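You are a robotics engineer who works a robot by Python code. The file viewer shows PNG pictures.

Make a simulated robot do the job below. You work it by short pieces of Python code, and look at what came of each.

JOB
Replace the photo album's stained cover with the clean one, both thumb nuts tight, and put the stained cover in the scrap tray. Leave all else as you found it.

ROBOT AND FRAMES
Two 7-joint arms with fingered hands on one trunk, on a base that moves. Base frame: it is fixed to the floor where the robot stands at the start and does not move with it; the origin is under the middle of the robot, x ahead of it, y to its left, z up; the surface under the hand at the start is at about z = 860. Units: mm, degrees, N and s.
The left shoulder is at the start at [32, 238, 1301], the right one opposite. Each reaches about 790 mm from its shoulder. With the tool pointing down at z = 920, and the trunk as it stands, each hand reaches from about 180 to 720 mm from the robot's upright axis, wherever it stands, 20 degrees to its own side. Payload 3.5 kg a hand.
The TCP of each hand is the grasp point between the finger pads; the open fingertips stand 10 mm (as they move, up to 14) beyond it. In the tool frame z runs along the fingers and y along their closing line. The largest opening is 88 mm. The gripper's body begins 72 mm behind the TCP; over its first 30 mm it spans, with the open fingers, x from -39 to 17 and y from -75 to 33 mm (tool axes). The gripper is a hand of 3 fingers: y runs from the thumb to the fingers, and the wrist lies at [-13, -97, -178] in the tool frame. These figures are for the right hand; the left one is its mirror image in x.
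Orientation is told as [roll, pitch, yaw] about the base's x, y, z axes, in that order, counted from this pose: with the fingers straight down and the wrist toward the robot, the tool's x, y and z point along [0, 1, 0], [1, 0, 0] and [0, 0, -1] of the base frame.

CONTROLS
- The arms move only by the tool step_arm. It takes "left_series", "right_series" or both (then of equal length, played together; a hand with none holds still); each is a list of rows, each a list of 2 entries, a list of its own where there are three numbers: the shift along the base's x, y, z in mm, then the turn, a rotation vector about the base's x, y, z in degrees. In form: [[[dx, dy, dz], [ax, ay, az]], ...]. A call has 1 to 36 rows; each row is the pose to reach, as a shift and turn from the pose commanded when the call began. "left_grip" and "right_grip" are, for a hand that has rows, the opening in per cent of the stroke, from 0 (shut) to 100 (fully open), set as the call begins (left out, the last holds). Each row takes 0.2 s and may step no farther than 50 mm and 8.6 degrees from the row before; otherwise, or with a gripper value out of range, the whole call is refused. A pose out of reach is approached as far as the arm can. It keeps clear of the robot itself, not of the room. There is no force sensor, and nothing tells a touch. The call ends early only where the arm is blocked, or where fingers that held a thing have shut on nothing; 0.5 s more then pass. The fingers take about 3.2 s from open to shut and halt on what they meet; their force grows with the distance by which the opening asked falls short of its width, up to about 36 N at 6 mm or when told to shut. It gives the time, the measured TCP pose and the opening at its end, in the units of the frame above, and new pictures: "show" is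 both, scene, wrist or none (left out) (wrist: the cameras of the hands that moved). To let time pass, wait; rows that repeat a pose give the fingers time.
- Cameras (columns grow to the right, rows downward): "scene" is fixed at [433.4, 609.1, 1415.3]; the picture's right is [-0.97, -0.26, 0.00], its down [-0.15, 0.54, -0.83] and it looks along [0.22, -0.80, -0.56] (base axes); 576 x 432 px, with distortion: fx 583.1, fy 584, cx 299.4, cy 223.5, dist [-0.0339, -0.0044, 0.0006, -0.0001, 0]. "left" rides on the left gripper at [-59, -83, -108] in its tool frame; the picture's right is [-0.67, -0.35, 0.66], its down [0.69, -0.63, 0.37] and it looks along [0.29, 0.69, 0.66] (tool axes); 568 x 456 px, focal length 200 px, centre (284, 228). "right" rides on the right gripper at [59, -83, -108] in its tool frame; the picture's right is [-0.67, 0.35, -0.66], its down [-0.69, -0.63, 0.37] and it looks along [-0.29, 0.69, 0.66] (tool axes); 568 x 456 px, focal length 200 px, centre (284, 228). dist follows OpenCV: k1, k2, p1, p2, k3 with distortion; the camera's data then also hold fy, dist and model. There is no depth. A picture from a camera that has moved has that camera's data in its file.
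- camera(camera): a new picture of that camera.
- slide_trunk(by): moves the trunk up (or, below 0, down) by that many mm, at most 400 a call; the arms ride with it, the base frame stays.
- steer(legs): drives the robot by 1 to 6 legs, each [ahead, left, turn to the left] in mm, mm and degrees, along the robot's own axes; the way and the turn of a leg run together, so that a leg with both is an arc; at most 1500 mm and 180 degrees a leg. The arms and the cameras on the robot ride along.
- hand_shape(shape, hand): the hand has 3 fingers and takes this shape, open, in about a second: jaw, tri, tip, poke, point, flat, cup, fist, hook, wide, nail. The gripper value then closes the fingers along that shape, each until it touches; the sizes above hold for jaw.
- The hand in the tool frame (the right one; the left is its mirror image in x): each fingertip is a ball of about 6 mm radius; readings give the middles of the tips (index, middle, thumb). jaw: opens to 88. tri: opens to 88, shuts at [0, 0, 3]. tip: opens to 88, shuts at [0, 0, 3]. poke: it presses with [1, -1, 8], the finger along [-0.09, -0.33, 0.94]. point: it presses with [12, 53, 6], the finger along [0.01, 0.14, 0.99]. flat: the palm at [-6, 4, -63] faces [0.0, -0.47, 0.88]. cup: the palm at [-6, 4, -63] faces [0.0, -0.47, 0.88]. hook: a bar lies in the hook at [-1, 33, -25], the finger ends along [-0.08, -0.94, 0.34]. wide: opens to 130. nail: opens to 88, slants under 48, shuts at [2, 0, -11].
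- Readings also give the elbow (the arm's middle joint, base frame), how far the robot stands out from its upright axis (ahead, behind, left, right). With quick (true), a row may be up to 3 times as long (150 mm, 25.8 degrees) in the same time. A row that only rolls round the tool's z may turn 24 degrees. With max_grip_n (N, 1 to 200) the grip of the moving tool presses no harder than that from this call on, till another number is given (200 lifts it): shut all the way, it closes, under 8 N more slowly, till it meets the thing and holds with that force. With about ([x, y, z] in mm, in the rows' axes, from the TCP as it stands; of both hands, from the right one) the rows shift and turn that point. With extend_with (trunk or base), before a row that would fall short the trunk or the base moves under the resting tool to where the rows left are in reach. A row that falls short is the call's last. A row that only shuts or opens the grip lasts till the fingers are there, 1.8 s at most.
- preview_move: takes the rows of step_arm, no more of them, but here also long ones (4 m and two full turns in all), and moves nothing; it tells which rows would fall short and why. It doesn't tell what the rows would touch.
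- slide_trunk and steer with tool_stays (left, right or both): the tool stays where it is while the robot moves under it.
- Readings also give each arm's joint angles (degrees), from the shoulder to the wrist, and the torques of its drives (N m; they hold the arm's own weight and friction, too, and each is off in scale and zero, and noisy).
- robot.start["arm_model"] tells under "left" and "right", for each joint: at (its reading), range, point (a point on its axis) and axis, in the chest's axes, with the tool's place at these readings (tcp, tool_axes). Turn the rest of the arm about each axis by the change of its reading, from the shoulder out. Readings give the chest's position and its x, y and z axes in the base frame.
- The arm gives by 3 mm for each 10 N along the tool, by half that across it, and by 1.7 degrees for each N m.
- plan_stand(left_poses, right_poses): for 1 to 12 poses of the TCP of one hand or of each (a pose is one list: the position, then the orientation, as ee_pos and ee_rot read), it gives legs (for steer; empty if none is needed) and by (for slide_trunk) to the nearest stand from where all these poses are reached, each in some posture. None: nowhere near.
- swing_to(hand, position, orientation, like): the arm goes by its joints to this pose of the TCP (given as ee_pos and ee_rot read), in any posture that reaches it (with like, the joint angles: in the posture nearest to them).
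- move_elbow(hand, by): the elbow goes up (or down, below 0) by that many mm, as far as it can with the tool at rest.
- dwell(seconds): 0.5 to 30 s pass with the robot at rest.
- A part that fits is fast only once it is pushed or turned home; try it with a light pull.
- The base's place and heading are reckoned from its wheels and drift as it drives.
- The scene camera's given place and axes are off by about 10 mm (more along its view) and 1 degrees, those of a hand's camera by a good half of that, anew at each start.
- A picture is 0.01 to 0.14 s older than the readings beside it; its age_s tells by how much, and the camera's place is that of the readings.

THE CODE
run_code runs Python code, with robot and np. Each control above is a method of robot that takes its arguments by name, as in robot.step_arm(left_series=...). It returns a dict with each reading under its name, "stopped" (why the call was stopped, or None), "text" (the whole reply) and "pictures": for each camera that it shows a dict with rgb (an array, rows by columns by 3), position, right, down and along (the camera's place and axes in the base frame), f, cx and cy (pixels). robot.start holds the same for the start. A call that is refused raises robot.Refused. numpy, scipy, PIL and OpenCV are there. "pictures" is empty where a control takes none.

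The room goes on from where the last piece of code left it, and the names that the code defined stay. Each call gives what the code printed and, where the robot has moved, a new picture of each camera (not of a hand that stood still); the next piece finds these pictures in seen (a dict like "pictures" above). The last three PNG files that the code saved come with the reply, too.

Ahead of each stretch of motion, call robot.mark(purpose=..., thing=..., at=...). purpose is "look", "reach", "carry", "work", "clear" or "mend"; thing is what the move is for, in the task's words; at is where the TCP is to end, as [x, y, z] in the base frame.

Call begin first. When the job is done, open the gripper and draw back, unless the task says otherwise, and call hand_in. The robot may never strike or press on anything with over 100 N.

Request:
begin()

```text
The code runs in /workdir/runs/start0.
time_s: 0.0
left_ee_pos: [475.7, 124.3, 1095.9]
left_ee_rot: [0.0, 0.0, 0.0]
left_finger_gap: 87.7
left_shape: jaw
left_fingertips: [[-4.5, 48.9, 2.2], [9.6, 49.5, 2.6], [0.2, -49.6, 0.6]]
left_joint angles: [52.4, 41.1, -42.5, 116.2, 77.0, -119.8, 103.7]
left_joint torques: [11.22, 3.21, 6.04, 2.95, -0.56, 0.09, -0.12]
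left_elbow: [267.7, 383.7, 1178.0]
right_ee_pos: [393.6, -226.4, 1084.5]
right_ee_rot: [0.0, 0.1, -0.1]
right_finger_gap: 87.6
right_shape: jaw
right_fingertips: [[6.0, 48.6, 2.4], [-8.8, 50.0, 2.6], [0.1, -49.8, 0.8]]
right_joint angles: [20.6, -1.4, 6.9, 136.3, 69.7, -161.5, 69.3]
right_joint torques: [9.01, 0.46, -0.52, 3.41, 0.06, 0.11, -0.02]
right_elbow: [144.5, -228.7, 1018.6]
trunk travel left (down, up): [-368.0, 86.0]
robot x, y, heading: [2.8, 0.1, -0.0]
stands out: [539.0, 230.0, 456.0, 300.0]
chest position: [-19.8, 1.0, 1294.9]
chest axes: [[0.9997, 0.0, -0.0232], [0.0, 1.0, -0.0002], [0.0232, 0.0002, 0.9997]]
at 0 s; pictures: scene, right, left
```

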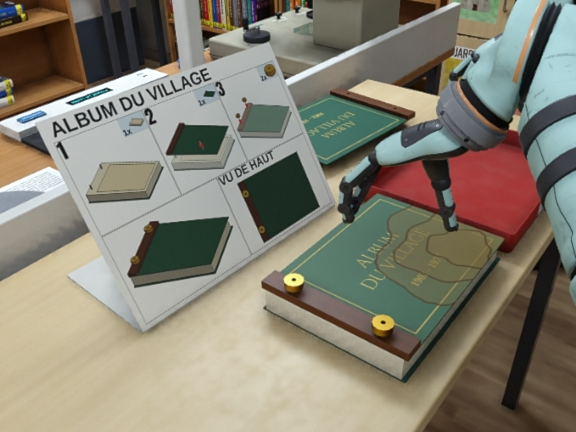

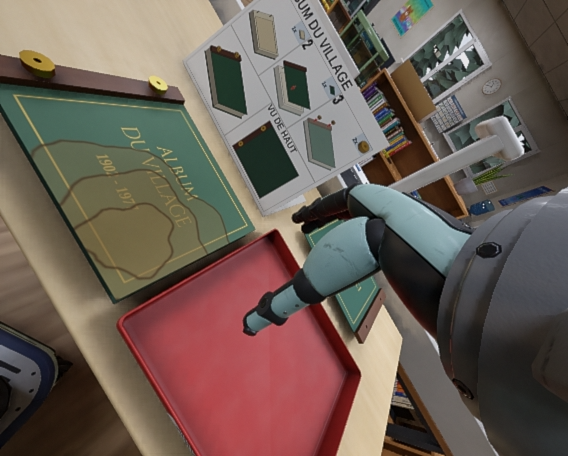

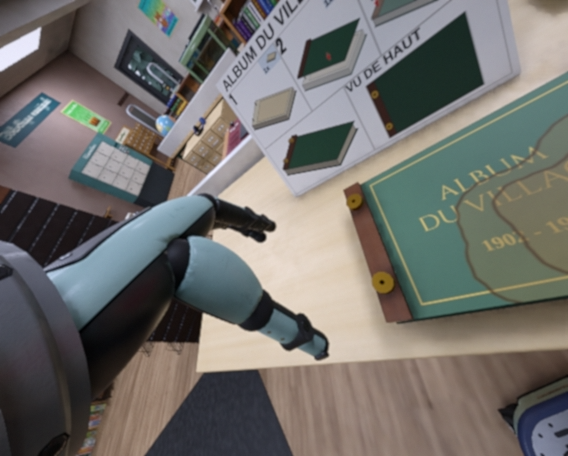

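```python
import cv2, json
from PIL import Image
print(robot.start.keys())
P=robot.start['pictures']
for k,p in P.items():
    print(k,{a:(b if a!='rgb' else b.shape) for a,b in p.items()})
print(json.dumps(robot.start['arm_model'],default=str))
def crop(p,box,s,name):
    im=Image.fromarray(p['rgb']).crop(box)
    im=im.resize((int(im.width*s),int(im.height*s)),Image.BICUBIC); im.save(name)
crop(P['scene'],(20,30,350,340),3.5,'a.png')
crop(P['scene'],(240,170,530,400),4,'b.png')
crop(P['scene'],(270,60,576,280),4,'c.png')
```

```text
dict_keys(['stopped', 'text', 'time_s', 'left_ee_pos', 'left_ee_rot', 'left_finger_gap', 'left_shape', 'left_fingertips', 'left_joint angles', 'left_joint torques', 'left_elbow', 'right_ee_pos', 'right_ee_rot', 'right_finger_gap', 'right_shape', 'right_fingertips', 'right_joint angles', 'right_joint torques', 'right_elbow', 'trunk travel left (down, up)', 'robot x, y, heading', 'stands out', 'chest position', 'chest axes', 'pictures', 'arm_model'])
scene {'position': array([ 433.4,  609.1, 1415.3]), 'right': array([-0.9654, -0.2607,  0.    ]), 'down': array([-0.1467,  0.543 , -0.8268]), 'along': array([ 0.2156, -0.7982, -0.5625]), 'f': 583.1, 'cx': 299.4, 'cy': 223.5, 'fy': 584.0, 'dist': array([-0.0339, -0.0044,  0.0006, -0.0001,  0.    ]), 'model': 'radial', 'age_s': 0.107, 'rgb': (432, 576, 3)}
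right {'position': array([ 310.4, -166.9, 1192.5]), 'right': array([ 0.3508, -0.6696,  0.6548]), 'down': array([-0.6299, -0.6861, -0.3641]), 'along': array([ 0.693 , -0.2847, -0.6624]), 'f': 200.5, 'cx': 284.0, 'cy': 228.0, 'age_s': 0.102, 'rgb': (456, 568, 3)}
left {'position': array([ 392.8,   64.8, 1203.3]), 'right': array([-0.349 , -0.6703, -0.6549]), 'down': array([-0.6304,  0.685 , -0.3651]), 'along': array([ 0.6934,  0.2854, -0.6616]), 'f': 200.5, 'cx': 284.0, 'cy': 228.0, 'age_s': 0.128, 'rgb': (456, 568, 3)}
{"left": {"at": [52.37, 41.14, -42.47, 116.22, 77.0, -119.82, 103.72], "range": [[-66.0, 170.0], [-23.0, 147.0], [-147.0, 147.0], [2.0, 144.0], [-164.0, 164.0], [-164.0, 164.0], [-172.0, 172.0]], "point": [[37.4, 172.7, 1.2], [53.2, 237.8, 8.6], [118.6, 287.8, -28.5], [290.6, 383.7, -109.0], [343.4, 308.1, -82.5], [397.4, 136.3, -9.3], [431.6, 136.3, -52.4]], "axis": [[0.0006, -0.9553, -0.2957], [0.6091, -0.2342, 0.7577], [-0.7245, -0.5528, 0.4116], [-0.1734, -0.4318, -0.8852], [-0.2782, 0.8836, -0.3765], [-0.97, 0.2052, -0.1301], [-0.6208, -0.0003, 0.784]], "slides": [false, false, false, false, false, false, false], "tcp": [498.6, 123.7, -184.7], "tool_axes": [[-0.0002, 1.0, 0.0002], [0.9997, 0.0002, 0.024], [0.024, 0.0002, -0.9997]]}, "right": {"at": [20.59, -1.41, 6.9, 136.26, 69.73, -161.53, 69.29], "range": [[-66.0, 170.0], [-23.0, 147.0], [-147.0, 147.0], [2.0, 144.0], [-164.0, 164.0], [-164.0, 164.0], [-172.0, 172.0]], "point": [[37.4, -173.3, 1.1], [44.4, -240.3, 2.3], [74.7, -236.5, -82.7], [172.6, -227.9, -271.4], [236.3, -231.3, -199.8], [315.9, -239.4, -22.7], [350.0, -239.4, -65.8]], "axis": [[-0.0006, -0.9554, 0.2953], [-0.9355, -0.1039, -0.3378], [0.3352, 0.0427, -0.9412], [-0.001, -0.999, -0.0456], [0.4092, -0.042, 0.9115], [0.9456, -0.3062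, 0.1101], [0.6204, 0.0002, -0.7843]], "slides": [false, false, false, false, false, false, false], "tcp": [416.9, -226.7, -198.2], "tool_axes": [[0.0, 1.0, 0.0003], [0.9997, 0.0, 0.0234], [0.0234, 0.0003, -0.9997]]}}
at 0 s; pictures: a.png, b.png, c.png
```

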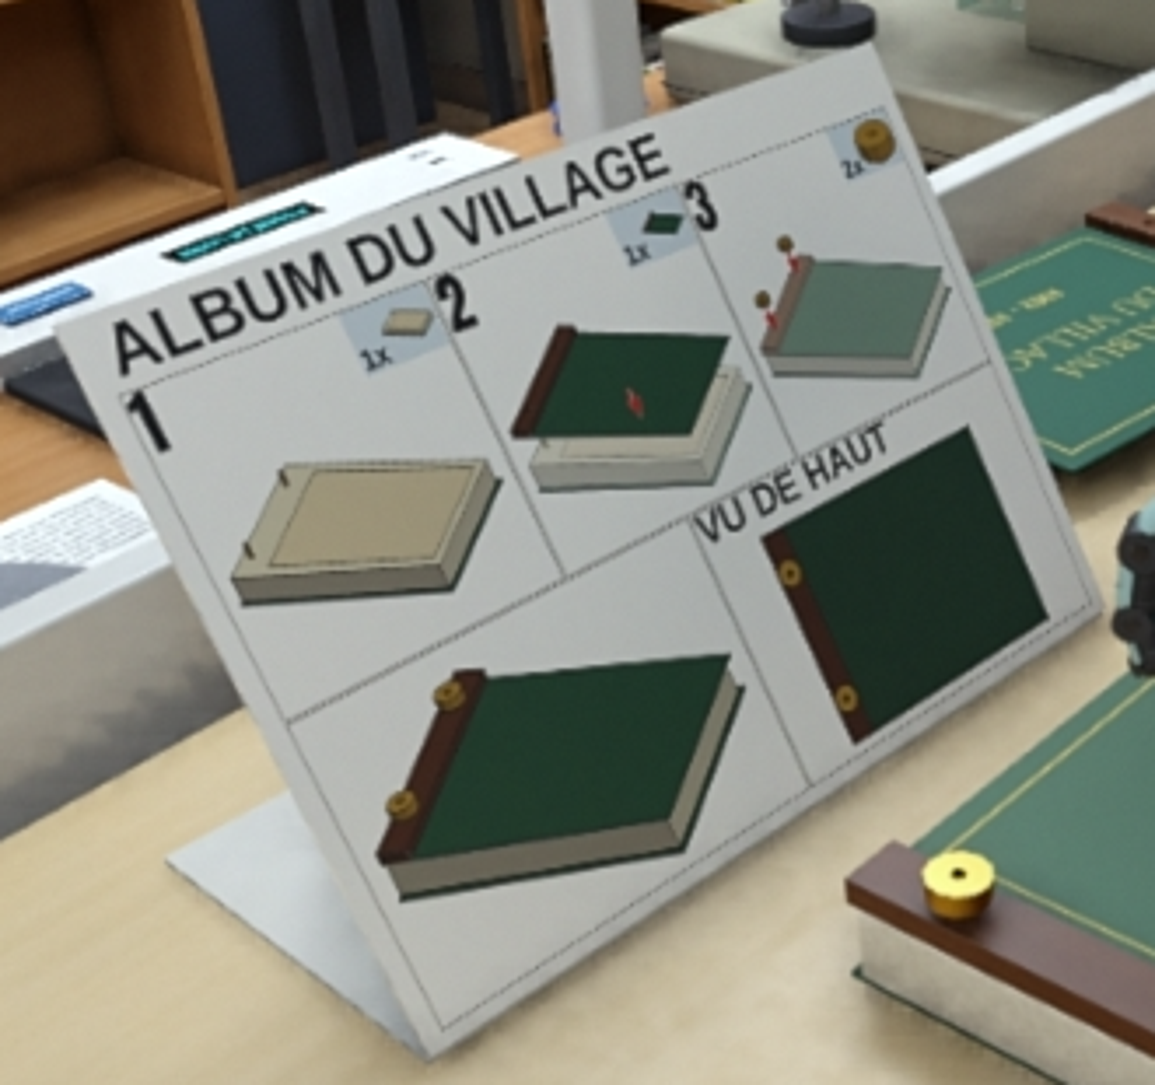

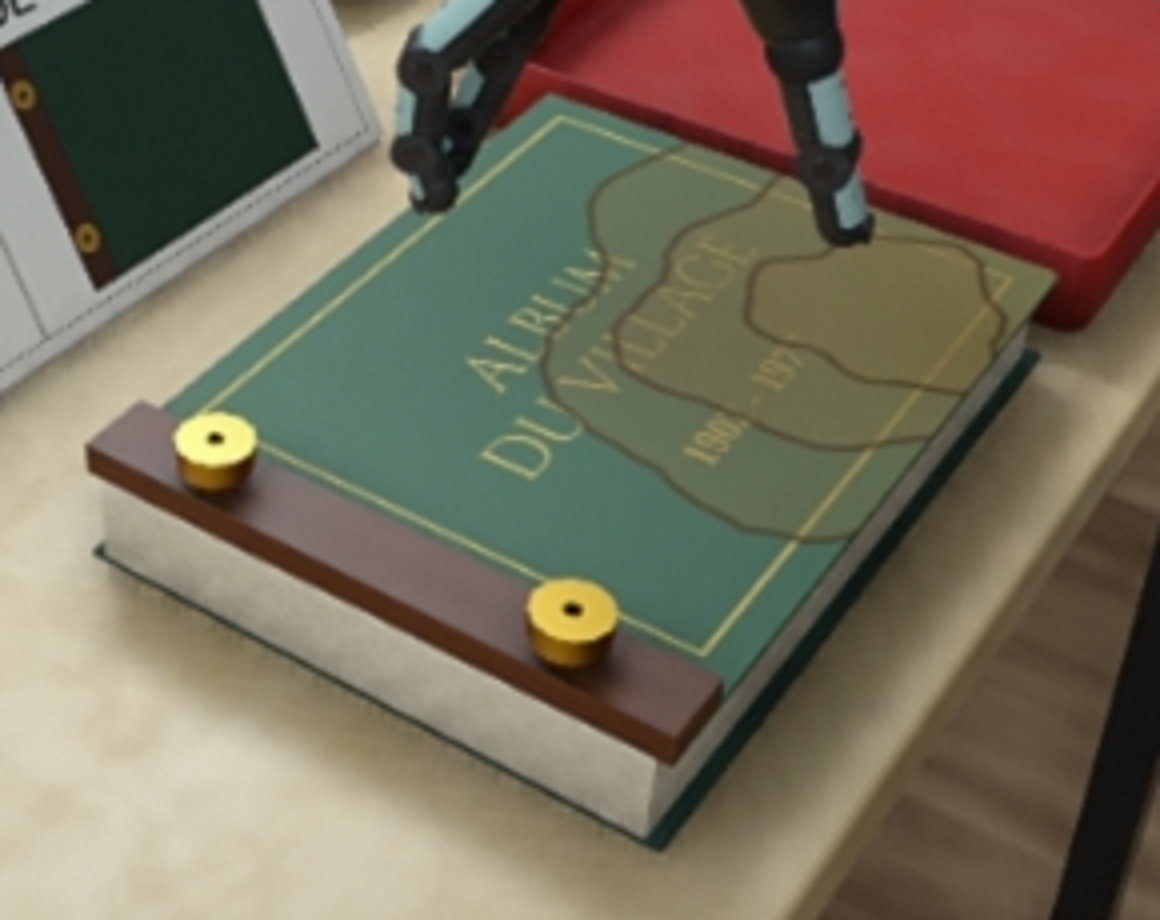

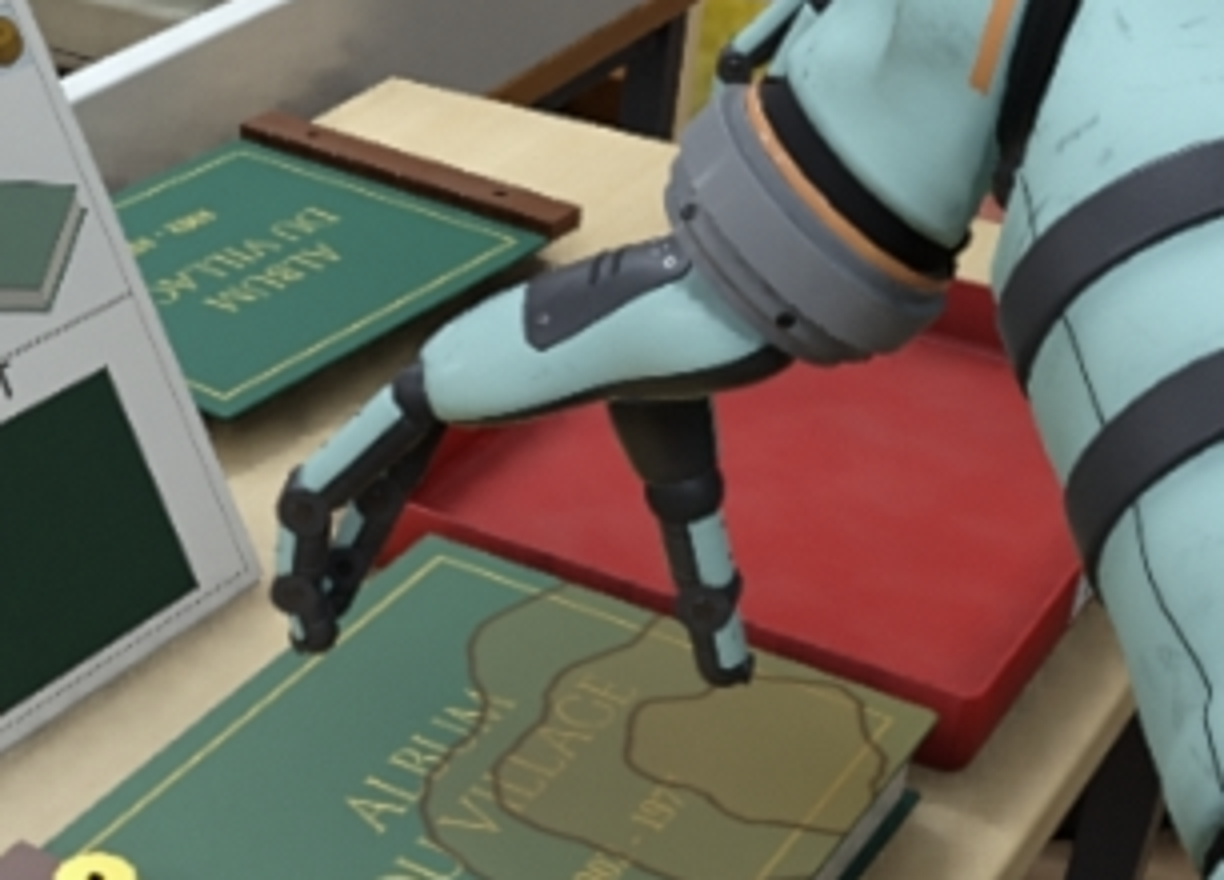

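```python
def crop(p,box,s,name,grid=0,pts=None):
    im=Image.fromarray(p['rgb']).crop(box)
    im=np.array(im.resize((int(im.width*s),int(im.height*s)),Image.BICUBIC))
    if grid:
        for x in range((box[0]//grid+1)*grid,box[2],grid):
            X=int((x-box[0]+.5)*s); cv2.line(im,(X,0),(X,12),(255,255,0),1); cv2.putText(im,str(x),(X-12,24),0,0.4,(255,255,0),1)
            for y in range((box[1]//grid+1)*grid,box[3],grid):
                Y=int((y-box[1]+.5)*s); cv2.circle(im,(X,Y),1,(0,255,255),-1)
        for y in range((box[1]//grid+1)*grid,box[3],grid):
            Y=int((y-box[1]+.5)*s); cv2.line(im,(0,Y),(12,Y),(255,255,0),1); cv2.putText(im,str(y),(14,Y+4),0,0.4,(255,255,0),1)
    if pts is not None:
        for q in pts:
            X=(q[0]-box[0]+.5)*s; Y=(q[1]-box[1]+.5)*s
            if abs(X)<1e4 and abs(Y)<1e4: cv2.drawMarker(im,(int(X),int(Y)),(255,0,255),cv2.MARKER_CROSS,9,1)
    Image.fromarray(im).save(name)
crop(P['right'],(0,30,290,330),4,'a.png',20)
crop(P['right'],(100,180,420,456),4,'b.png',20)
crop(P['left'],(280,50,568,380),4,'c.png',20)
```

```text
at 0 s; pictures: a.png, b.png, c.png
```

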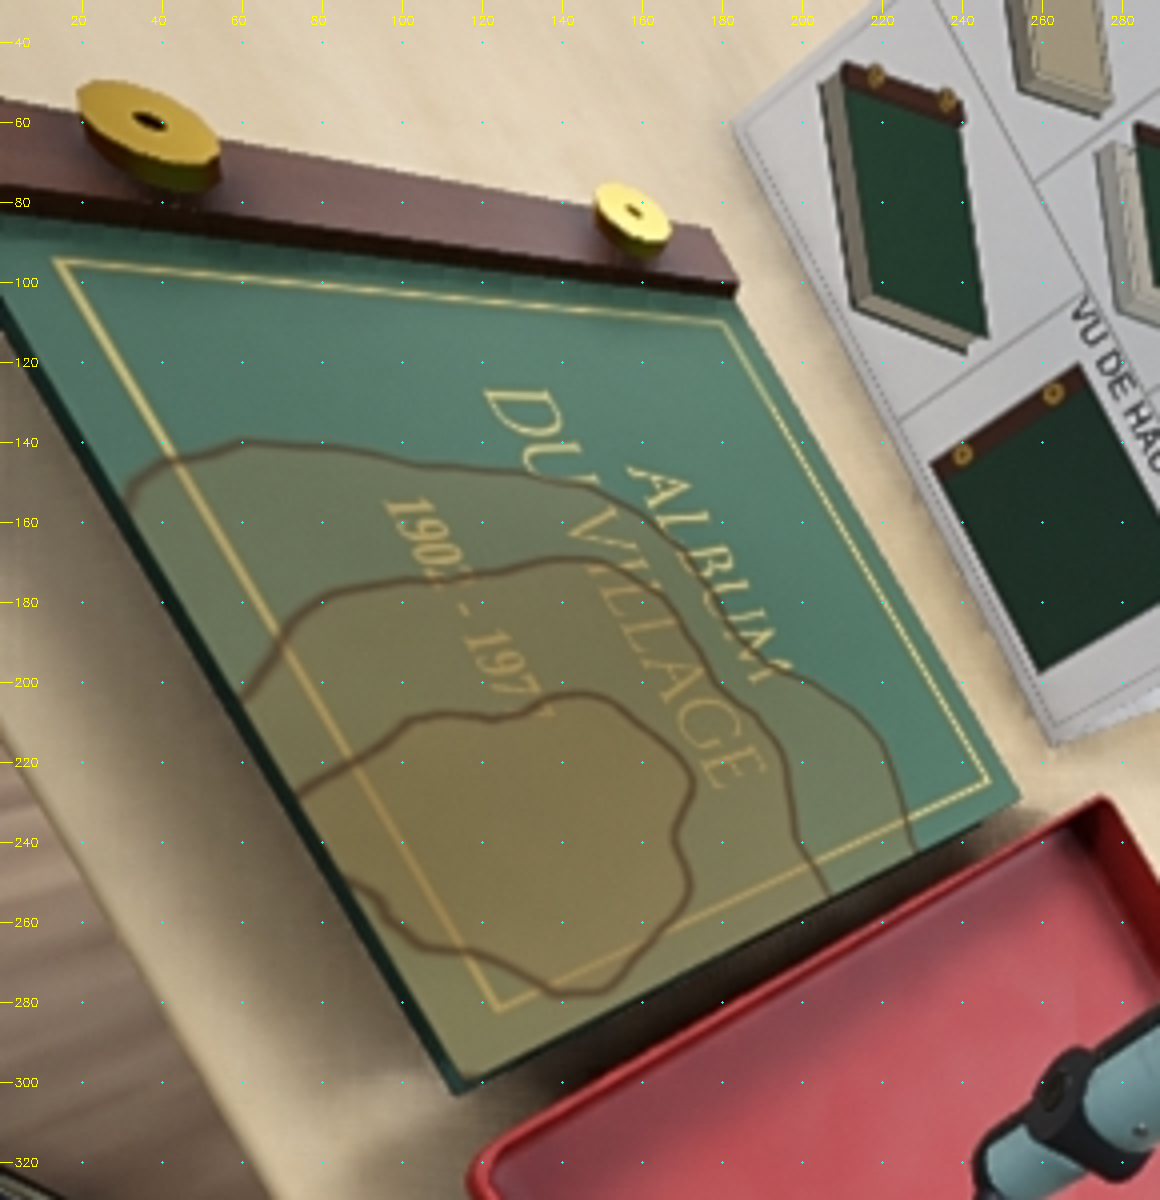

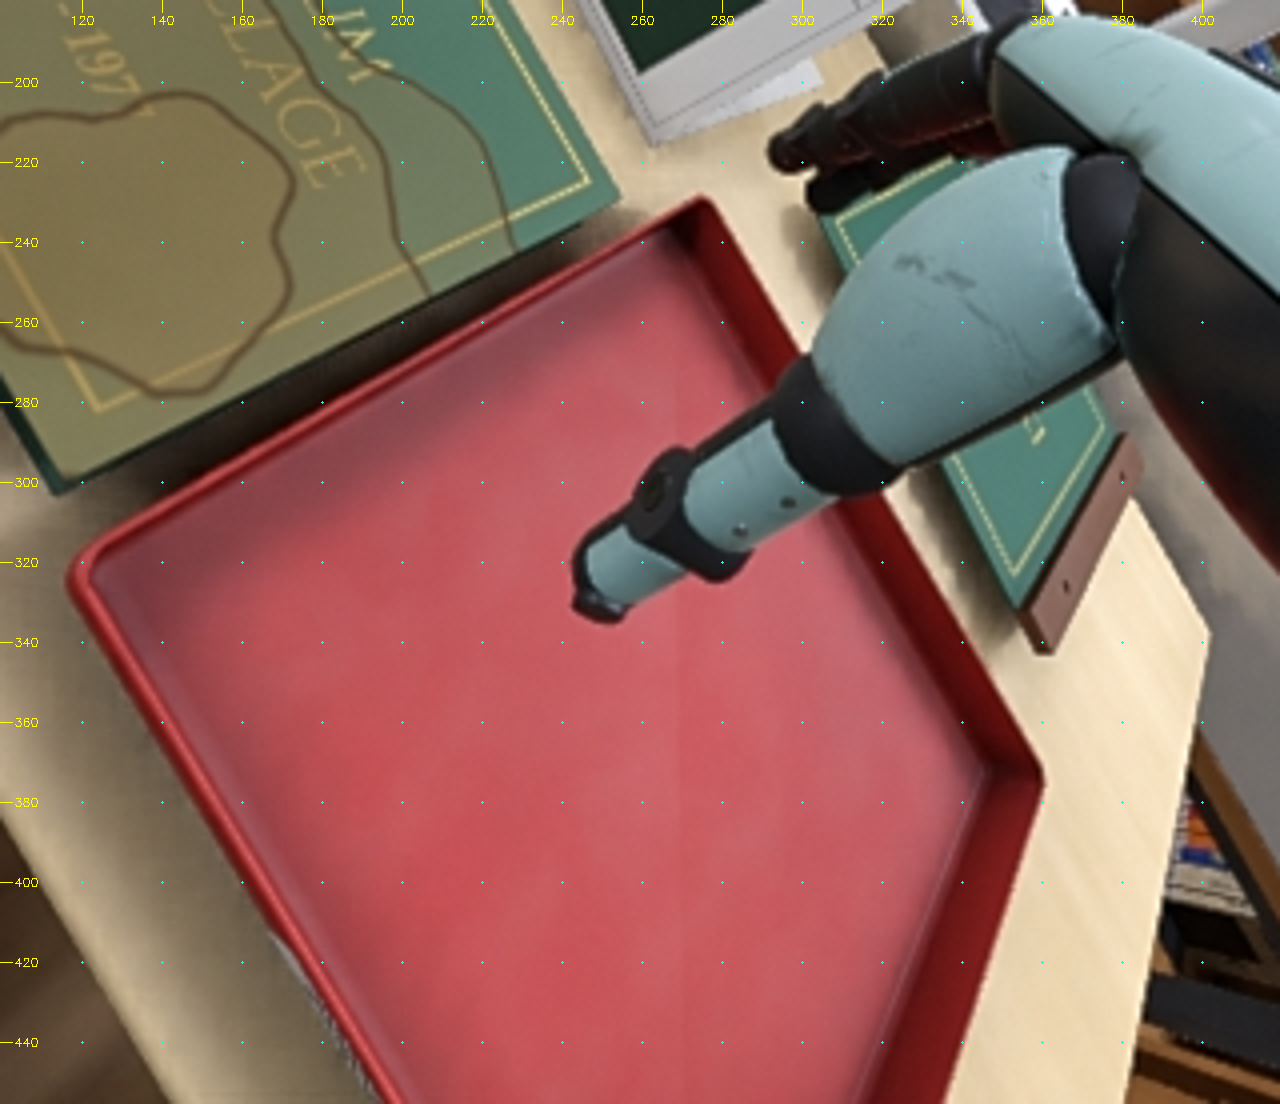

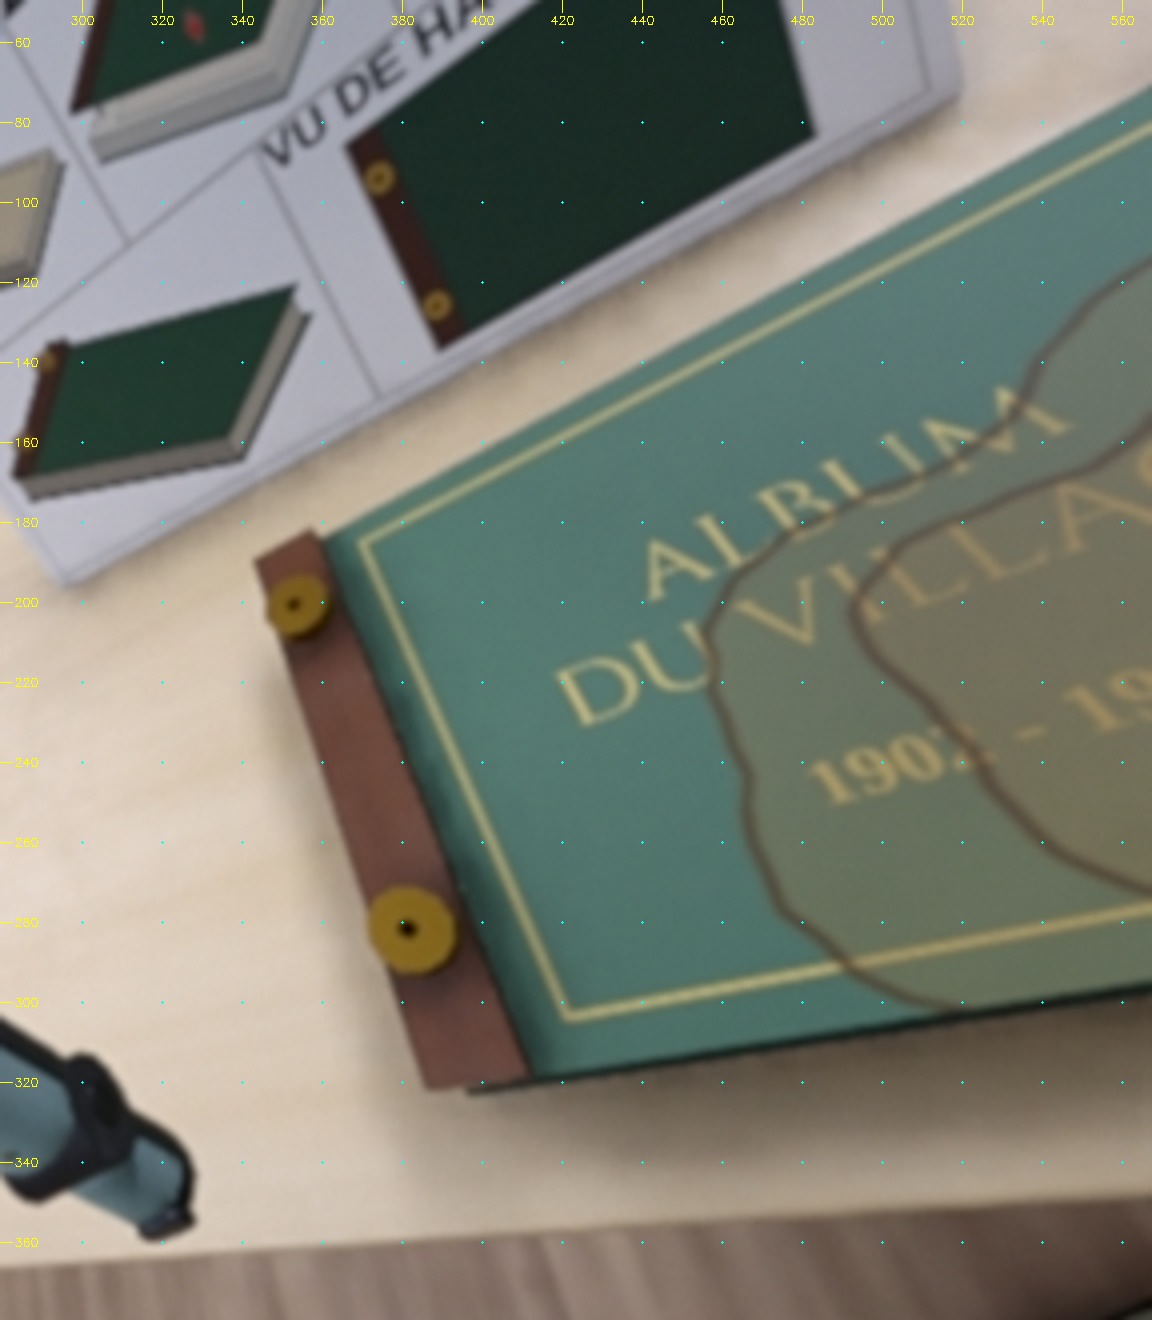

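```python
from scipy.spatial.transform import Rotation as Rot
from scipy.optimize import least_squares
np.set_printoptions(precision=1,suppress=True,linewidth=150)
def camR(p): return np.array([p['right'],p['down'],p['along']],float)
def corr(p,c):
    R=camR(p); U,_,V=np.linalg.svd(R); R=U@V
    pos=np.array(p['position'])+R.T@c[:3]
    R2=Rot.from_rotvec(np.radians(c[3:6])).as_matrix()@R
    return pos,R2
C={'scene':np.zeros(6),'left':np.zeros(6),'right':np.zeros(6)}
def proj(p,X,c):
    pos,R=corr(p,c); v=(np.atleast_2d(X)-pos)@R.T
    x=v[:,0]/v[:,2]; y=v[:,1]/v[:,2]
    if 'dist' in p:
        k1,k2,p1,p2,k3=p['dist']; r2=x*x+y*y; d=1+k1*r2+k2*r2*r2
        x,y=x*d+2*p1*x*y+p2*(r2+2*x*x), y*d+p1*(r2+2*y*y)+2*p2*x*y
    o=np.c_[p['cx']+p['f']*x,p['cy']+p.get('fy',p['f'])*y]
    return o if np.ndim(X)>1 else o[0]
def ray(p,uv,c):
    pos,R=corr(p,c)
    K=np.array([[p['f'],0,p['cx']],[0,p.get('fy',p['f']),p['cy']],[0,0,1]])
    n=cv2.undistortPoints(np.array([[uv]],float),K,np.array(p.get('dist',np.zeros(5)),float))[0,0]
    d=R.T@np.r_[n,1]; return pos,d/np.linalg.norm(d)
def onz(p,uv,z,c):
    o,d=ray(p,uv,c); return o+d*(z-o[2])/d[2]
def tri(rs):
    A=np.zeros((3,3));b=np.zeros(3)
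    for o,d in rs:
        M=np.eye(3)-np.outer(d,d);A+=M;b+=M@o
    X=np.linalg.solve(A,b)
    return X,[np.linalg.norm(np.cross(X-o,d)) for o,d in rs]
V={'s0':('scene',P['scene']),'r0':('right',P['right']),'l0':('left',P['left'])}
O={
'nutF':{'s0':(293.4,279),'r0':(157.75,82.25),'l0':(353,200.5)},
'nutN':{'s0':(382.75,321.75),'r0':(37,59.75),'l0':(381.5,281.75)},
'gNL':{'s0':(415.25,333.25),'r0':(13.75,94.75),'l0':(421.75,304.25)},
'gFL':{'r0':(180.5,110.5),'l0':(370,185.5)},
'gFR':{'s0':(379.25,199),'r0':(246.75,224.75)},
'gNR':{'s0':(492,238.25),'r0':(124.75,281.75)},
'cFR':{'s0':(377.25,193),'r0':(254.75,228.75)},
'cNR':{'s0':(504,237.75),'r0':(116.25,299.75)},
'bFL':{'s0':(261.25,281),'r0':(176.75,86.75),'l0':(343,189.75)},
'bFR':{'s0':(275.25,269.75),'r0':(184.25,100.5),'l0':(357.25,181.75)},
'bNL':{'s0':(408.25,354),'l0':(386.25,322)},
'bNR':{'s0':(420,340.25),'l0':(412.25,319.25)},
'sL':{'s0':(142.4,332.4),'r0':(182.25,60.25),'l0':(296,196.5)},
'sR':{'s0':(334.4,203.8),'r0':(262.75,216.25),'l0':(520,74)},
'sn1':{'s0':(790/3.5+19.5,573/3.5+29.5),'r0':(1053/4-.5,393/4+29.5),'l0':(379/4+279.5,178/4+49.5)},
'sn2':{'s0':(847/3.5+19.5,698/3.5+29.5),'r0':(963/4-.5,455/4+29.5),'l0':(436/4+279.5,305/4+49.5)},
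'hN':{'s0':(500/4+269.5,193/4+59.5),'r0':(1066/4+99.5,586/4+179.5)},
'hF':{'s0':(314/4+269.5,133/4+59.5),'r0':(1122/4+99.5,476/4+179.5)},
'kNR':{'s0':(517/4+269.5,239/4+59.5),'r0':(1014/4+99.5,575/4+179.5)},
'kFR':{'s0':(238/4+269.5,150/4+59.5),'r0':(1104/4+99.5,426/4+179.5)},
'kNL':{'s0':(222/4+269.5,399/4+59.5),'r0':(837/4+99.5,221/4+179.5)},
}
for k,o in O.items():
    X,e=tri([ray(V[v][1],uv,C[V[v][0]]) for v,uv in o.items()]); print(k,X,np.array(e))
def BA(O,extra=None,verbose=True):
    ks=list(O); cams=['scene','left','right']
    X0=[tri([ray(V[v][1],uv,C[V[v][0]]) for v,uv in O[k].items()])[0] for k in ks]
    sig={'scene':np.r_[6,6,10,.6,.6,.6],'left':np.r_[3.5,3.5,5,.35,.35,.35],'right':np.r_[3.5,3.5,5,.35,.35,.35]}
    def f(x):
        c={n:x[6*i:6*i+6] for i,n in enumerate(cams)}; X=dict(zip(ks,x[18:].reshape(-1,3)))
        r=[c[n]/sig[n] for n in cams]
        for v in V:
            kk=[k for k in ks if v in O[k]]
            if kk: r.append(((proj(V[v][1],np.array([X[k] for k in kk]),c[V[v][0]])-np.array([O[k][v] for k in kk]))/0.5).ravel())
        if extra: r.append(np.ravel(extra(c,X)))
        return np.concatenate(r)
    s=least_squares(f,np.r_[np.concatenate([C[n] for n in cams]),np.ravel(X0)])
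    c={n:s.x[6*i:6*i+6] for i,n in enumerate(cams)}; X=dict(zip(ks,s.x[18:].reshape(-1,3)))
    sd=np.sqrt(np.diag(np.linalg.inv(s.jac.T@s.jac)))
    if verbose:
        print('rms',np.sqrt(np.mean(s.fun**2)))
        for i,n in enumerate(cams): print(n,np.round(c[n],2).tolist(),np.round(sd[6*i:6*i+6],2).tolist())
        for i,k in enumerate(ks): print(k,X[k],sd[18+3*i:21+3*i],{v:np.round(proj(V[v][1],X[k],c[V[v][0]])-uv,1).tolist() for v,uv in O[k].items()})
    return c,X
c,X=BA(O)
```

```text
nutF [602.8  44.6 931.6] [9.2 9.7 8.3]
nutN [480.6  93.5 929.5] [10.7 11.5  7.8]
gNL [442.   77.9 904.9] [11.6 12.2  7.4]
gFL [641.7  10.  891.5] [4. 4.]
gFR [ 526.  -215.8  915.2] [9.7 9.7]
gNR [ 351.7 -150.1  911. ] [12.8 12.8]
cFR [ 531.4 -231.3  916.6] [9.3 9.3]
cNR [ 334.3 -157.7  909.2] [13.1 13.1]
bFL [647.7  42.  917.3] [9.2 9.8 8. ]
bFR [636.6  15.9 918. ] [9.3 9.7 8.9]
bNL [440.2 129.2 922.3] [5.6 5.6]
bNR [429.  103.5 921.5] [5.2 5.2]
sL [783.9 129.2 872.6] [9.3 9.2 6.6]
sR [ 607.5 -235.7  876.6] [ 9.9 10.4  8.1]
sn1 [ 718.9 -105.4  956.6] [7.9 7.9 7.9]
sn2 [692.3 -93.2 904.2] [9.6 9.2 8.5]
hN [ 543.3 -563.2  930.7] [7.4 7.4]
hF [ 654.1 -622.   929.2] [6.3 6.3]
kNR [ 529.9 -529.   921.2] [8. 8.]
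kFR [ 697.3 -621.7  914.9] [6.6 6.6]
kNL [ 645.6 -349.4  903.9] [8.4 8.4]
rms 0.4749423804376143
scene [-2.38, 1.4, -2.92, -0.18, 1.12, -0.35] [4.27, 4.03, 7.48, 0.24, 0.25, 0.29]
left [2.17, -4.12, 2.64, 0.03, -0.12, 0.32] [2.66, 2.66, 3.14, 0.28, 0.26, 0.24]
right [-2.66, -0.39, -7.9, 0.19, 0.33, -0.29] [2.81, 3.01, 3.24, 0.25, 0.27, 0.22]
nutF [611.4  47.9 928.6] [4.2 3.  4.4] {'s0': [0.1, 0.1], 'r0': [0.3, -0.2], 'l0': [0.1, 0.1]}
nutN [486.3  96.4 927.8] [3.3 3.  4.3] {'s0': [-0.2, -0.0], 'r0': [-0.1, 0.0], 'l0': [0.1, -0.0]}
gNL [447.3  80.3 903.5] [3.2 3.  4.5] {'s0': [-0.3, -0.2], 'r0': [-0.2, 0.1], 'l0': [0.0, 0.0]}
gFL [630.1   9.8 903.7] [4.6 3.  4.8] {'r0': [-0.1, 0.0], 'l0': [-0.0, -0.0]}
gFR [ 540.8 -217.3  904. ] [4.  3.8 4.9] {'s0': [-0.1, -0.1], 'r0': [-0.1, 0.0]}
gNR [ 358.7 -146.7  905.2] [3.2 3.2 4.8] {'s0': [-0.1, -0.0], 'r0': [-0.0, 0.0]}
cFR [ 546.9 -234.1  904.8] [4.1 3.9 4.9] {'s0': [0.0, 0.0], 'r0': [0.1, -0.0]}
cNR [ 340.9 -154.4  903.9] [3.2 3.2 4.9] {'s0': [0.0, 0.0], 'r0': [0.0, -0.0]}
bFL [657.6  45.4 913.7] [4.6 3.  4.5] {'s0': [0.1, -0.0], 'r0': [0.0, 0.1], 'l0': [-0.2, 0.1]}
bFR [646.5  18.8 914.2] [4.5 3.  4.5] {'s0': [-0.1, 0.2], 'r0': [0.2, -0.4], 'l0': [0.4, -0.1]}
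bNL [450.7 125.6 912.4] [3.2 3.2 4.5] {'s0': [0.0, 0.0], 'l0': [-0.0, -0.0]}
bNR [439.4  99.  911.3] [3.2 3.1 4.5] {'s0': [0.5, 0.2], 'l0': [-0.2, -0.4]}
sL [796.3 134.8 868.2] [6.  3.7 5.1] {'s0': [0.0, -0.3], 'r0': [-0.1, 0.6], 'l0': [-0.8, 0.6]}
sR [ 622.1 -241.3  866.2] [4.7 4.2 5.3] {'s0': [0.0, 0.4], 'r0': [-0.2, -0.1], 'l0': [-0.0, -0.4]}
sn1 [ 733.6 -105.6  951.6] [5.4 3.3 4.4] {'s0': [0.0, 0.0], 'r0': [0.3, -0.1], 'l0': [0.1, 0.2]}
sn2 [706.  -93.  898.1] [5.2 3.2 4.8] {'s0': [-0.2, -0.1], 'r0': [0.1, -0.3], 'l0': [0.4, 0.3]}
hN [ 572.3 -620.2  898.2] [5.3 9.5 6.4] {'s0': [-0.0, -0.1], 'r0': [-0.1, 0.0]}
hF [ 690.6 -677.8  900.5] [ 6.5 10.3  6.5] {'s0': [-0.0, -0.1], 'r0': [-0.1, 0.0]}
kNR [ 556.5 -578.7  889.9] [5.1 8.8 6.3] {'s0': [-0.0, -0.0], 'r0': [-0.0, 0.0]}
kFR [ 735.3 -672.8  887.5] [ 6.9 10.1  6.6] {'s0': [-0.0, -0.0], 'r0': [-0.0, 0.0]}
kNL [ 669.3 -362.5  887.8] [5.3 5.4 5.4] {'s0': [-0.1, -0.1], 'r0': [-0.2, 0.1]}
at 0 s; pictures: none, as the robot has not moved
```

```python
def avg(cam,n=6):
    ps=[robot.camera(camera=cam)['pictures'][cam] for i in range(n)]
    p=dict(ps[-1]); p['rgb']=np.clip(np.mean([q['rgb'].astype(float) for q in ps],0)+.5,0,255).astype(np.uint8); return p
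R0=np.array([[0,1,0],[1,0,0],[0,0,-1.]]).T
def toolR(rpy): return Rot.from_euler('xyz',rpy,degrees=True).as_matrix()@R0
def tips(r,h): return np.array(r[h+'_ee_pos'])+np.array(r[h+'_fingertips'])@toolR(r[h+'_ee_rot']).T
st=robot.start
tl=tips(st,'left'); tr=tips(st,'right')
crop(P['scene'],(325,165,475,245),8,'a.png',10,proj(P['scene'],tl,c['scene']))
crop(P['left'],(230,200,350,370),7,'b.png',10,proj(P['left'],tl,c['left']))
crop(P['right'],(230,190,350,350),7,'c.png',10,proj(P['right'],tr,c['right']))
print(proj(P['scene'],tl,c['scene']),proj(P['left'],tl,c['left']),proj(P['right'],tr,c['right']))
print(proj(P['left'],tl,C['left']),proj(P['right'],tr,C['right']))
r=robot.camera(camera='scene'); print(r['text'])
import time
```

```text
[[352.  210.7]
 [348.5 218.4]
 [450.6 225.6]] [[268.6 226.4]
 [258.5 236.8]
 [314.1 344.8]] [[298.4 221.2]
 [308.8 231.1]
 [257.1 326.9]]
[[271.6 222. ]
 [261.7 232.4]
 [318.3 334.6]] [[294.9 221.3]
 [305.7 231.6]
 [248.7 334. ]]
taken
at 0 s; pictures: a.png, b.png, c.png
```

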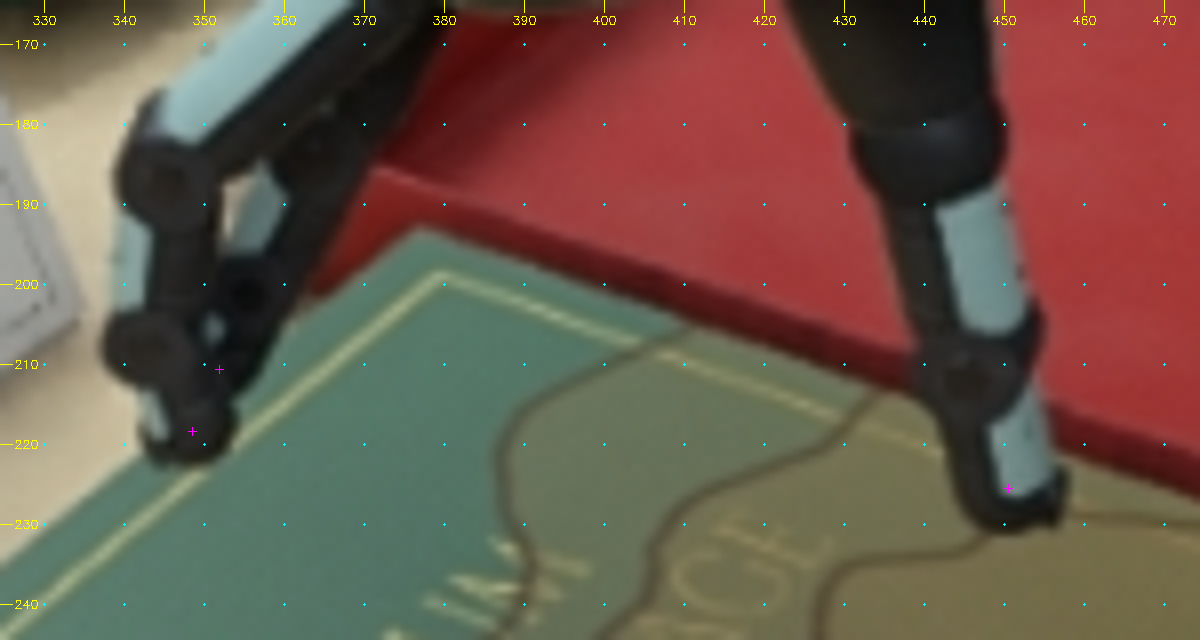

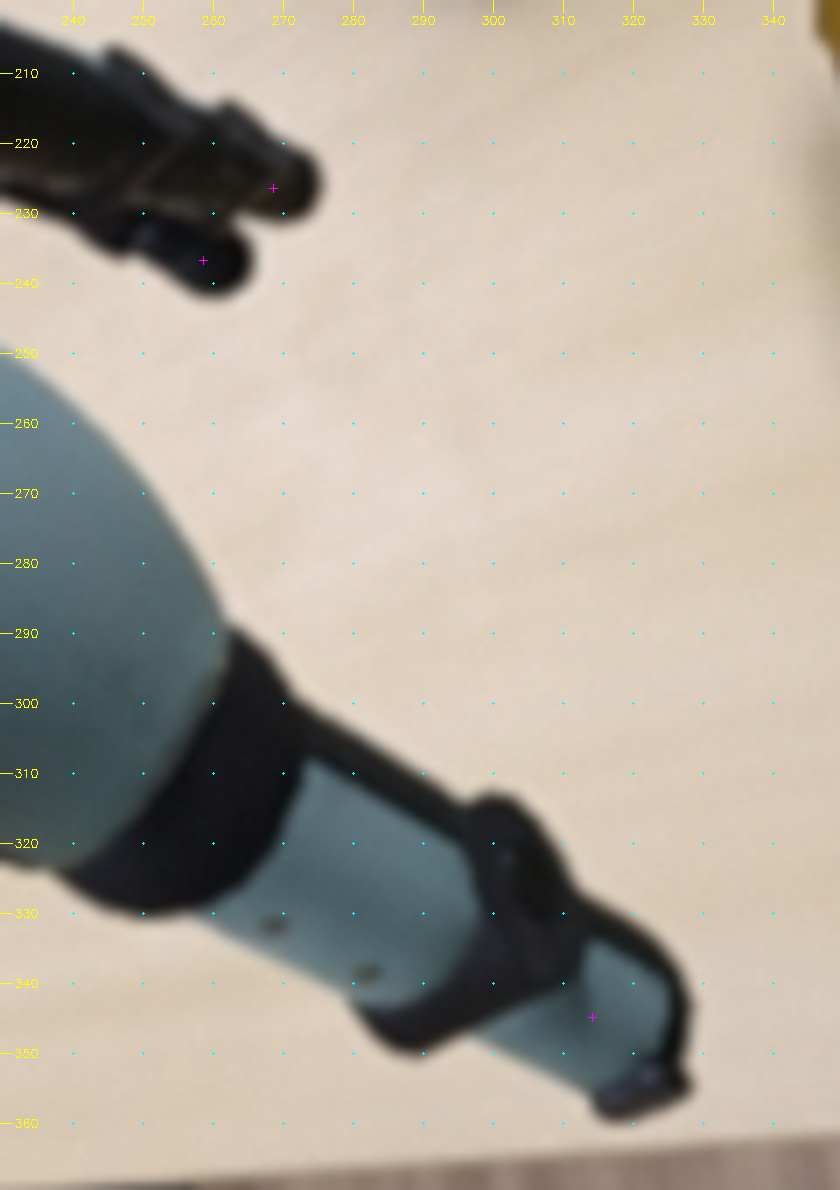

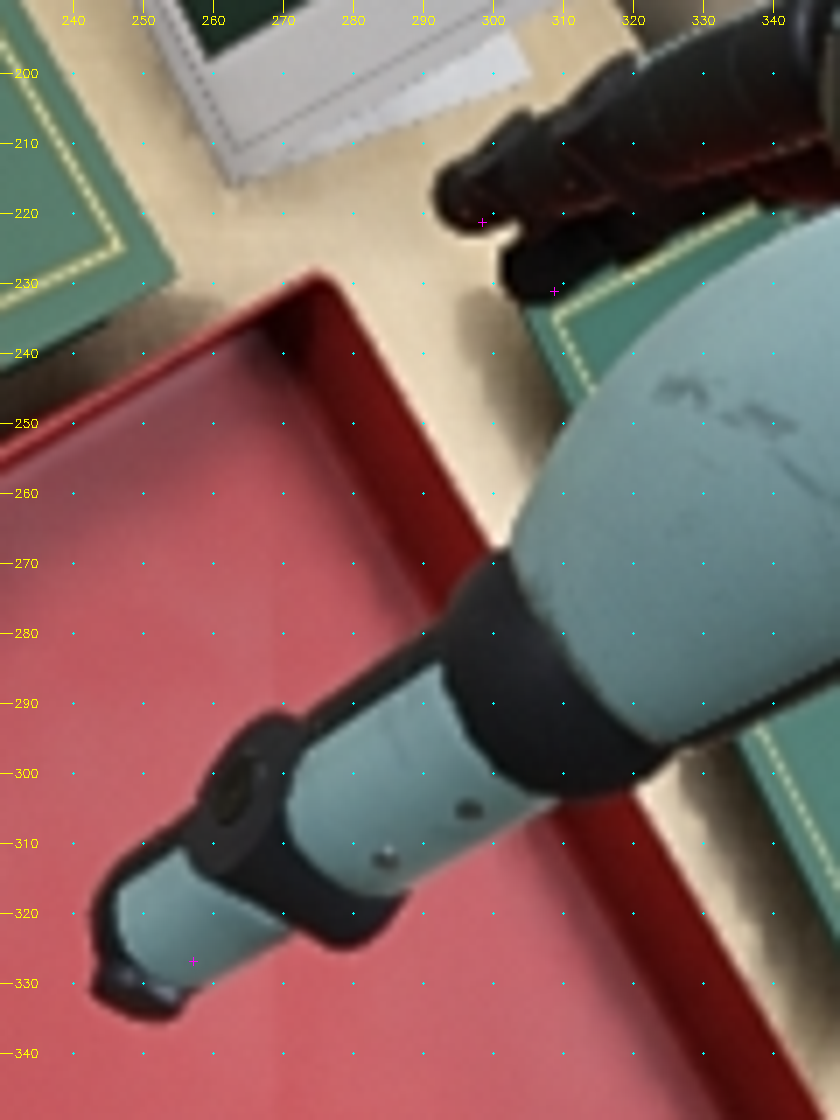

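```python
TIPOBS=[('left',P['left'],tl,[(269.5,225.5),(260,236),(317,343.5)],[.6,.6,1.2]),
        ('right',P['right'],tr,[(297.5,217.3),(307,227.5),(252.7,321.5)],[.6,.7,1.2]),
        ('scene',P['scene'],tl[1:],[(348.8,217.5),(451,225.7)],[.6,.6])]
def extra(c,X):
    r=[]
    for cam,p,T,uv,s in TIPOBS: r+=list(((proj(p,T,c[cam])-np.array(uv))/np.array(s)[:,None]).ravel())
    for g in (['gNL','gFL','gFR','gNR','cFR','cNR'],['nutF','nutN'],['bFL','bFR','bNL','bNR'],['sL','sR']):
        z=np.array([X[k][2] for k in g]); r+=list((z-z.mean())/0.3)
    return r
c,X=BA(O,extra); C.update(c)
print(np.degrees(np.arctan2(*(X['gFL']-X['gNL'])[1::-1])),np.degrees(np.arctan2(*(X['gFR']-X['gNR'])[1::-1])),np.degrees(np.arctan2(*(X['nutF']-X['nutN'])[1::-1])),np.linalg.norm(X['nutF']-X['nutN']),np.linalg.norm(X['hF']-X['hN']))
TH=-21.1
def Rz(a): return Rot.from_euler('z',a,degrees=True).as_matrix()
def topmap(p,c,z,ur,vr,s,th=TH,grid=50):
    u=np.arange(ur[1],ur[0],-1/s); v=np.arange(vr[1],vr[0],-1/s)
    VV,UU=np.meshgrid(v,u); W=np.c_[UU.ravel(),VV.ravel(),np.full(UU.size,z)]@Rz(th).T
    q=proj(p,W,c).astype(np.float32); pos,R=corr(p,c); w=(W-pos)@R.T; q[(w[:,2]<10)|(np.hypot(w[:,0],w[:,1])>(0.9 if 'dist' in p else 3)*w[:,2])]=-10
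    im=cv2.remap(p['rgb'],q[:,0].reshape(UU.shape),q[:,1].reshape(UU.shape),cv2.INTER_CUBIC)
    for a in range(int(ur[0]//grid+1)*grid,int(ur[1]),grid):
        Y=int((ur[1]-a)*s); cv2.putText(im,str(a),(2,Y+4),0,.4,(255,255,0),1)
        for b in range(int(vr[0]//grid+1)*grid,int(vr[1]),grid): cv2.circle(im,(int((vr[1]-b)*s),Y),1,(0,255,255),-1)
    for b in range(int(vr[0]//grid+1)*grid,int(vr[1]),grid): cv2.putText(im,str(b),(int((vr[1]-b)*s)-14,12),0,.4,(255,255,0),1)
    return im
for n,k in zip('abc',['scene','right','left']):
    Image.fromarray(topmap(P[k],C[k],864,(50,1100),(-700,750),.9)).save(n+'.png')
for k in X: print(k,Rz(TH).T@X[k])
```

```text
rms 0.5619129463106115
scene [-4.96, 0.35, -8.23, 0.0, 0.99, -0.17] [1.77, 1.25, 2.61, 0.11, 0.17, 0.14]
left [0.32, -3.93, 2.28, 0.17, -0.42, 0.23] [0.64, 0.76, 0.79, 0.2, 0.18, 0.15]
right [-0.09, 2.88, -8.2, 0.18, 0.65, -0.33] [0.61, 0.74, 0.98, 0.18, 0.15, 0.1]
nutF [612.2  48.2 925.9] [1.1 0.8 0.9] {'s0': [-0.0, 0.2], 'r0': [0.2, -0.1], 'l0': [0.2, 0.1]}
nutN [485.9  97.2 925.9] [0.7 0.7 0.9] {'s0': [-0.2, 0.1], 'r0': [-0.1, -0.2], 'l0': [0.3, -0.2]}
gNL [446.4  81.  901.3] [0.7 0.7 1. ] {'s0': [-0.3, 0.0], 'r0': [-0.1, -0.1], 'l0': [0.2, -0.1]}
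gFL [630.6   9.6 901.3] [1.5 0.8 1. ] {'r0': [-0.1, -0.2], 'l0': [0.1, -0.2]}
gFR [ 540.6 -219.8  901.3] [1.4 1.1 1. ] {'s0': [0.1, -0.3], 'r0': [-0.1, -0.1]}
gNR [ 356.9 -149.3  901.5] [0.9 0.8 1. ] {'s0': [-0.2, 0.5], 'r0': [0.1, 0.2]}
cFR [ 546.9 -237.   901.3] [1.4 1.2 1. ] {'s0': [0.0, 0.0], 'r0': [0.0, -0.0]}
cNR [ 338.8 -156.9  901.3] [0.9 0.8 1. ] {'s0': [0.1, -0.0], 'r0': [0.0, -0.0]}
bFL [658.7  45.6 910.8] [1.3 0.9 1. ] {'s0': [0.0, -0.0], 'r0': [-0.0, 0.1], 'l0': [-0.1, 0.0]}
bFR [647.7  18.7 910.9] [1.3 0.8 1. ] {'s0': [-0.2, 0.4], 'r0': [0.1, -0.2], 'l0': [0.5, -0.1]}
bNL [449.8 126.8 910.8] [0.7 0.7 1. ] {'s0': [0.0, 0.1], 'l0': [0.0, -0.1]}
bNR [438.3 100.3 910.7] [0.7 0.7 1. ] {'s0': [0.7, -0.2], 'l0': [-0.4, -0.3]}
sL [798.5 135.9 864.1] [1.9 1.3 1.4] {'s0': [-0.0, -0.1], 'r0': [-0.0, 1.0], 'l0': [-0.9, 0.6]}
sR [ 621.9 -243.3  863.9] [1.6 1.5 1.4] {'s0': [0.4, -0.1], 'r0': [-0.1, -0.4], 'l0': [-0.1, -0.3]}
sn1 [ 735.6 -107.   948.4] [1.8 1.1 1.3] {'s0': [-0.1, -0.1], 'r0': [0.2, -0.2], 'l0': [0.2, 0.2]}
sn2 [707.5 -94.2 894.5] [1.7 1.1 1.4] {'s0': [-0.2, -0.2], 'r0': [0.1, -0.2], 'l0': [0.4, 0.4]}
hN [ 572.2 -625.   894.5] [2.9 5.5 3.1] {'s0': [-0.0, -0.0], 'r0': [-0.0, 0.0]}
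hF [ 691.4 -682.9  896.1] [3.7 5.9 3.1] {'s0': [-0.0, -0.0], 'r0': [-0.0, 0.0]}
kNR [ 556.2 -583.3  886.2] [2.7 4.9 3. ] {'s0': [0.0, 0.0], 'r0': [0.0, -0.0]}
kFR [ 736.4 -677.8  882.8] [3.9 5.8 3.2] {'s0': [0.0, 0.0], 'r0': [0.1, -0.0]}
kNL [ 670.3 -366.1  883.7] [2.4 2.3 2.1] {'s0': [-0.1, -0.1], 'r0': [-0.2, 0.1]}
-21.199737714879415 -20.99750752786625 -21.201451409566143 135.53161914555477 132.53969716670605
nutF [553.8 265.3 925.9]
nutN [418.3 265.6 925.9]
gNL [387.3 236.3 901.3]
gFL [584.9 235.9 901.3]
gFR [583.5 -10.4 901.3]
gNR [386.7 -10.8 901.5]
cFR [595.6 -24.3 901.3]
cNR [372.6 -24.4 901.3]
bFL [598.1 279.7 910.8]
bFR [597.6 250.6 910.9]
bNL [374.  280.3 910.8]
bNR [372.8 251.4 910.7]
sL [696.  414.3 864.1]
sR [667.8  -3.1 863.9]
sn1 [724.8 165.  948.4]
sn2 [694.  166.8 894.5]
hN [ 758.8 -377.1  894.5]
hF [ 890.9 -388.2  896.1]
kNR [ 728.9 -344.   886.2]
kFR [ 931.1 -367.3  882.8]
kNL [ 757.1 -100.3  883.7]
at 0 s; pictures: a.png, b.png, c.png
```

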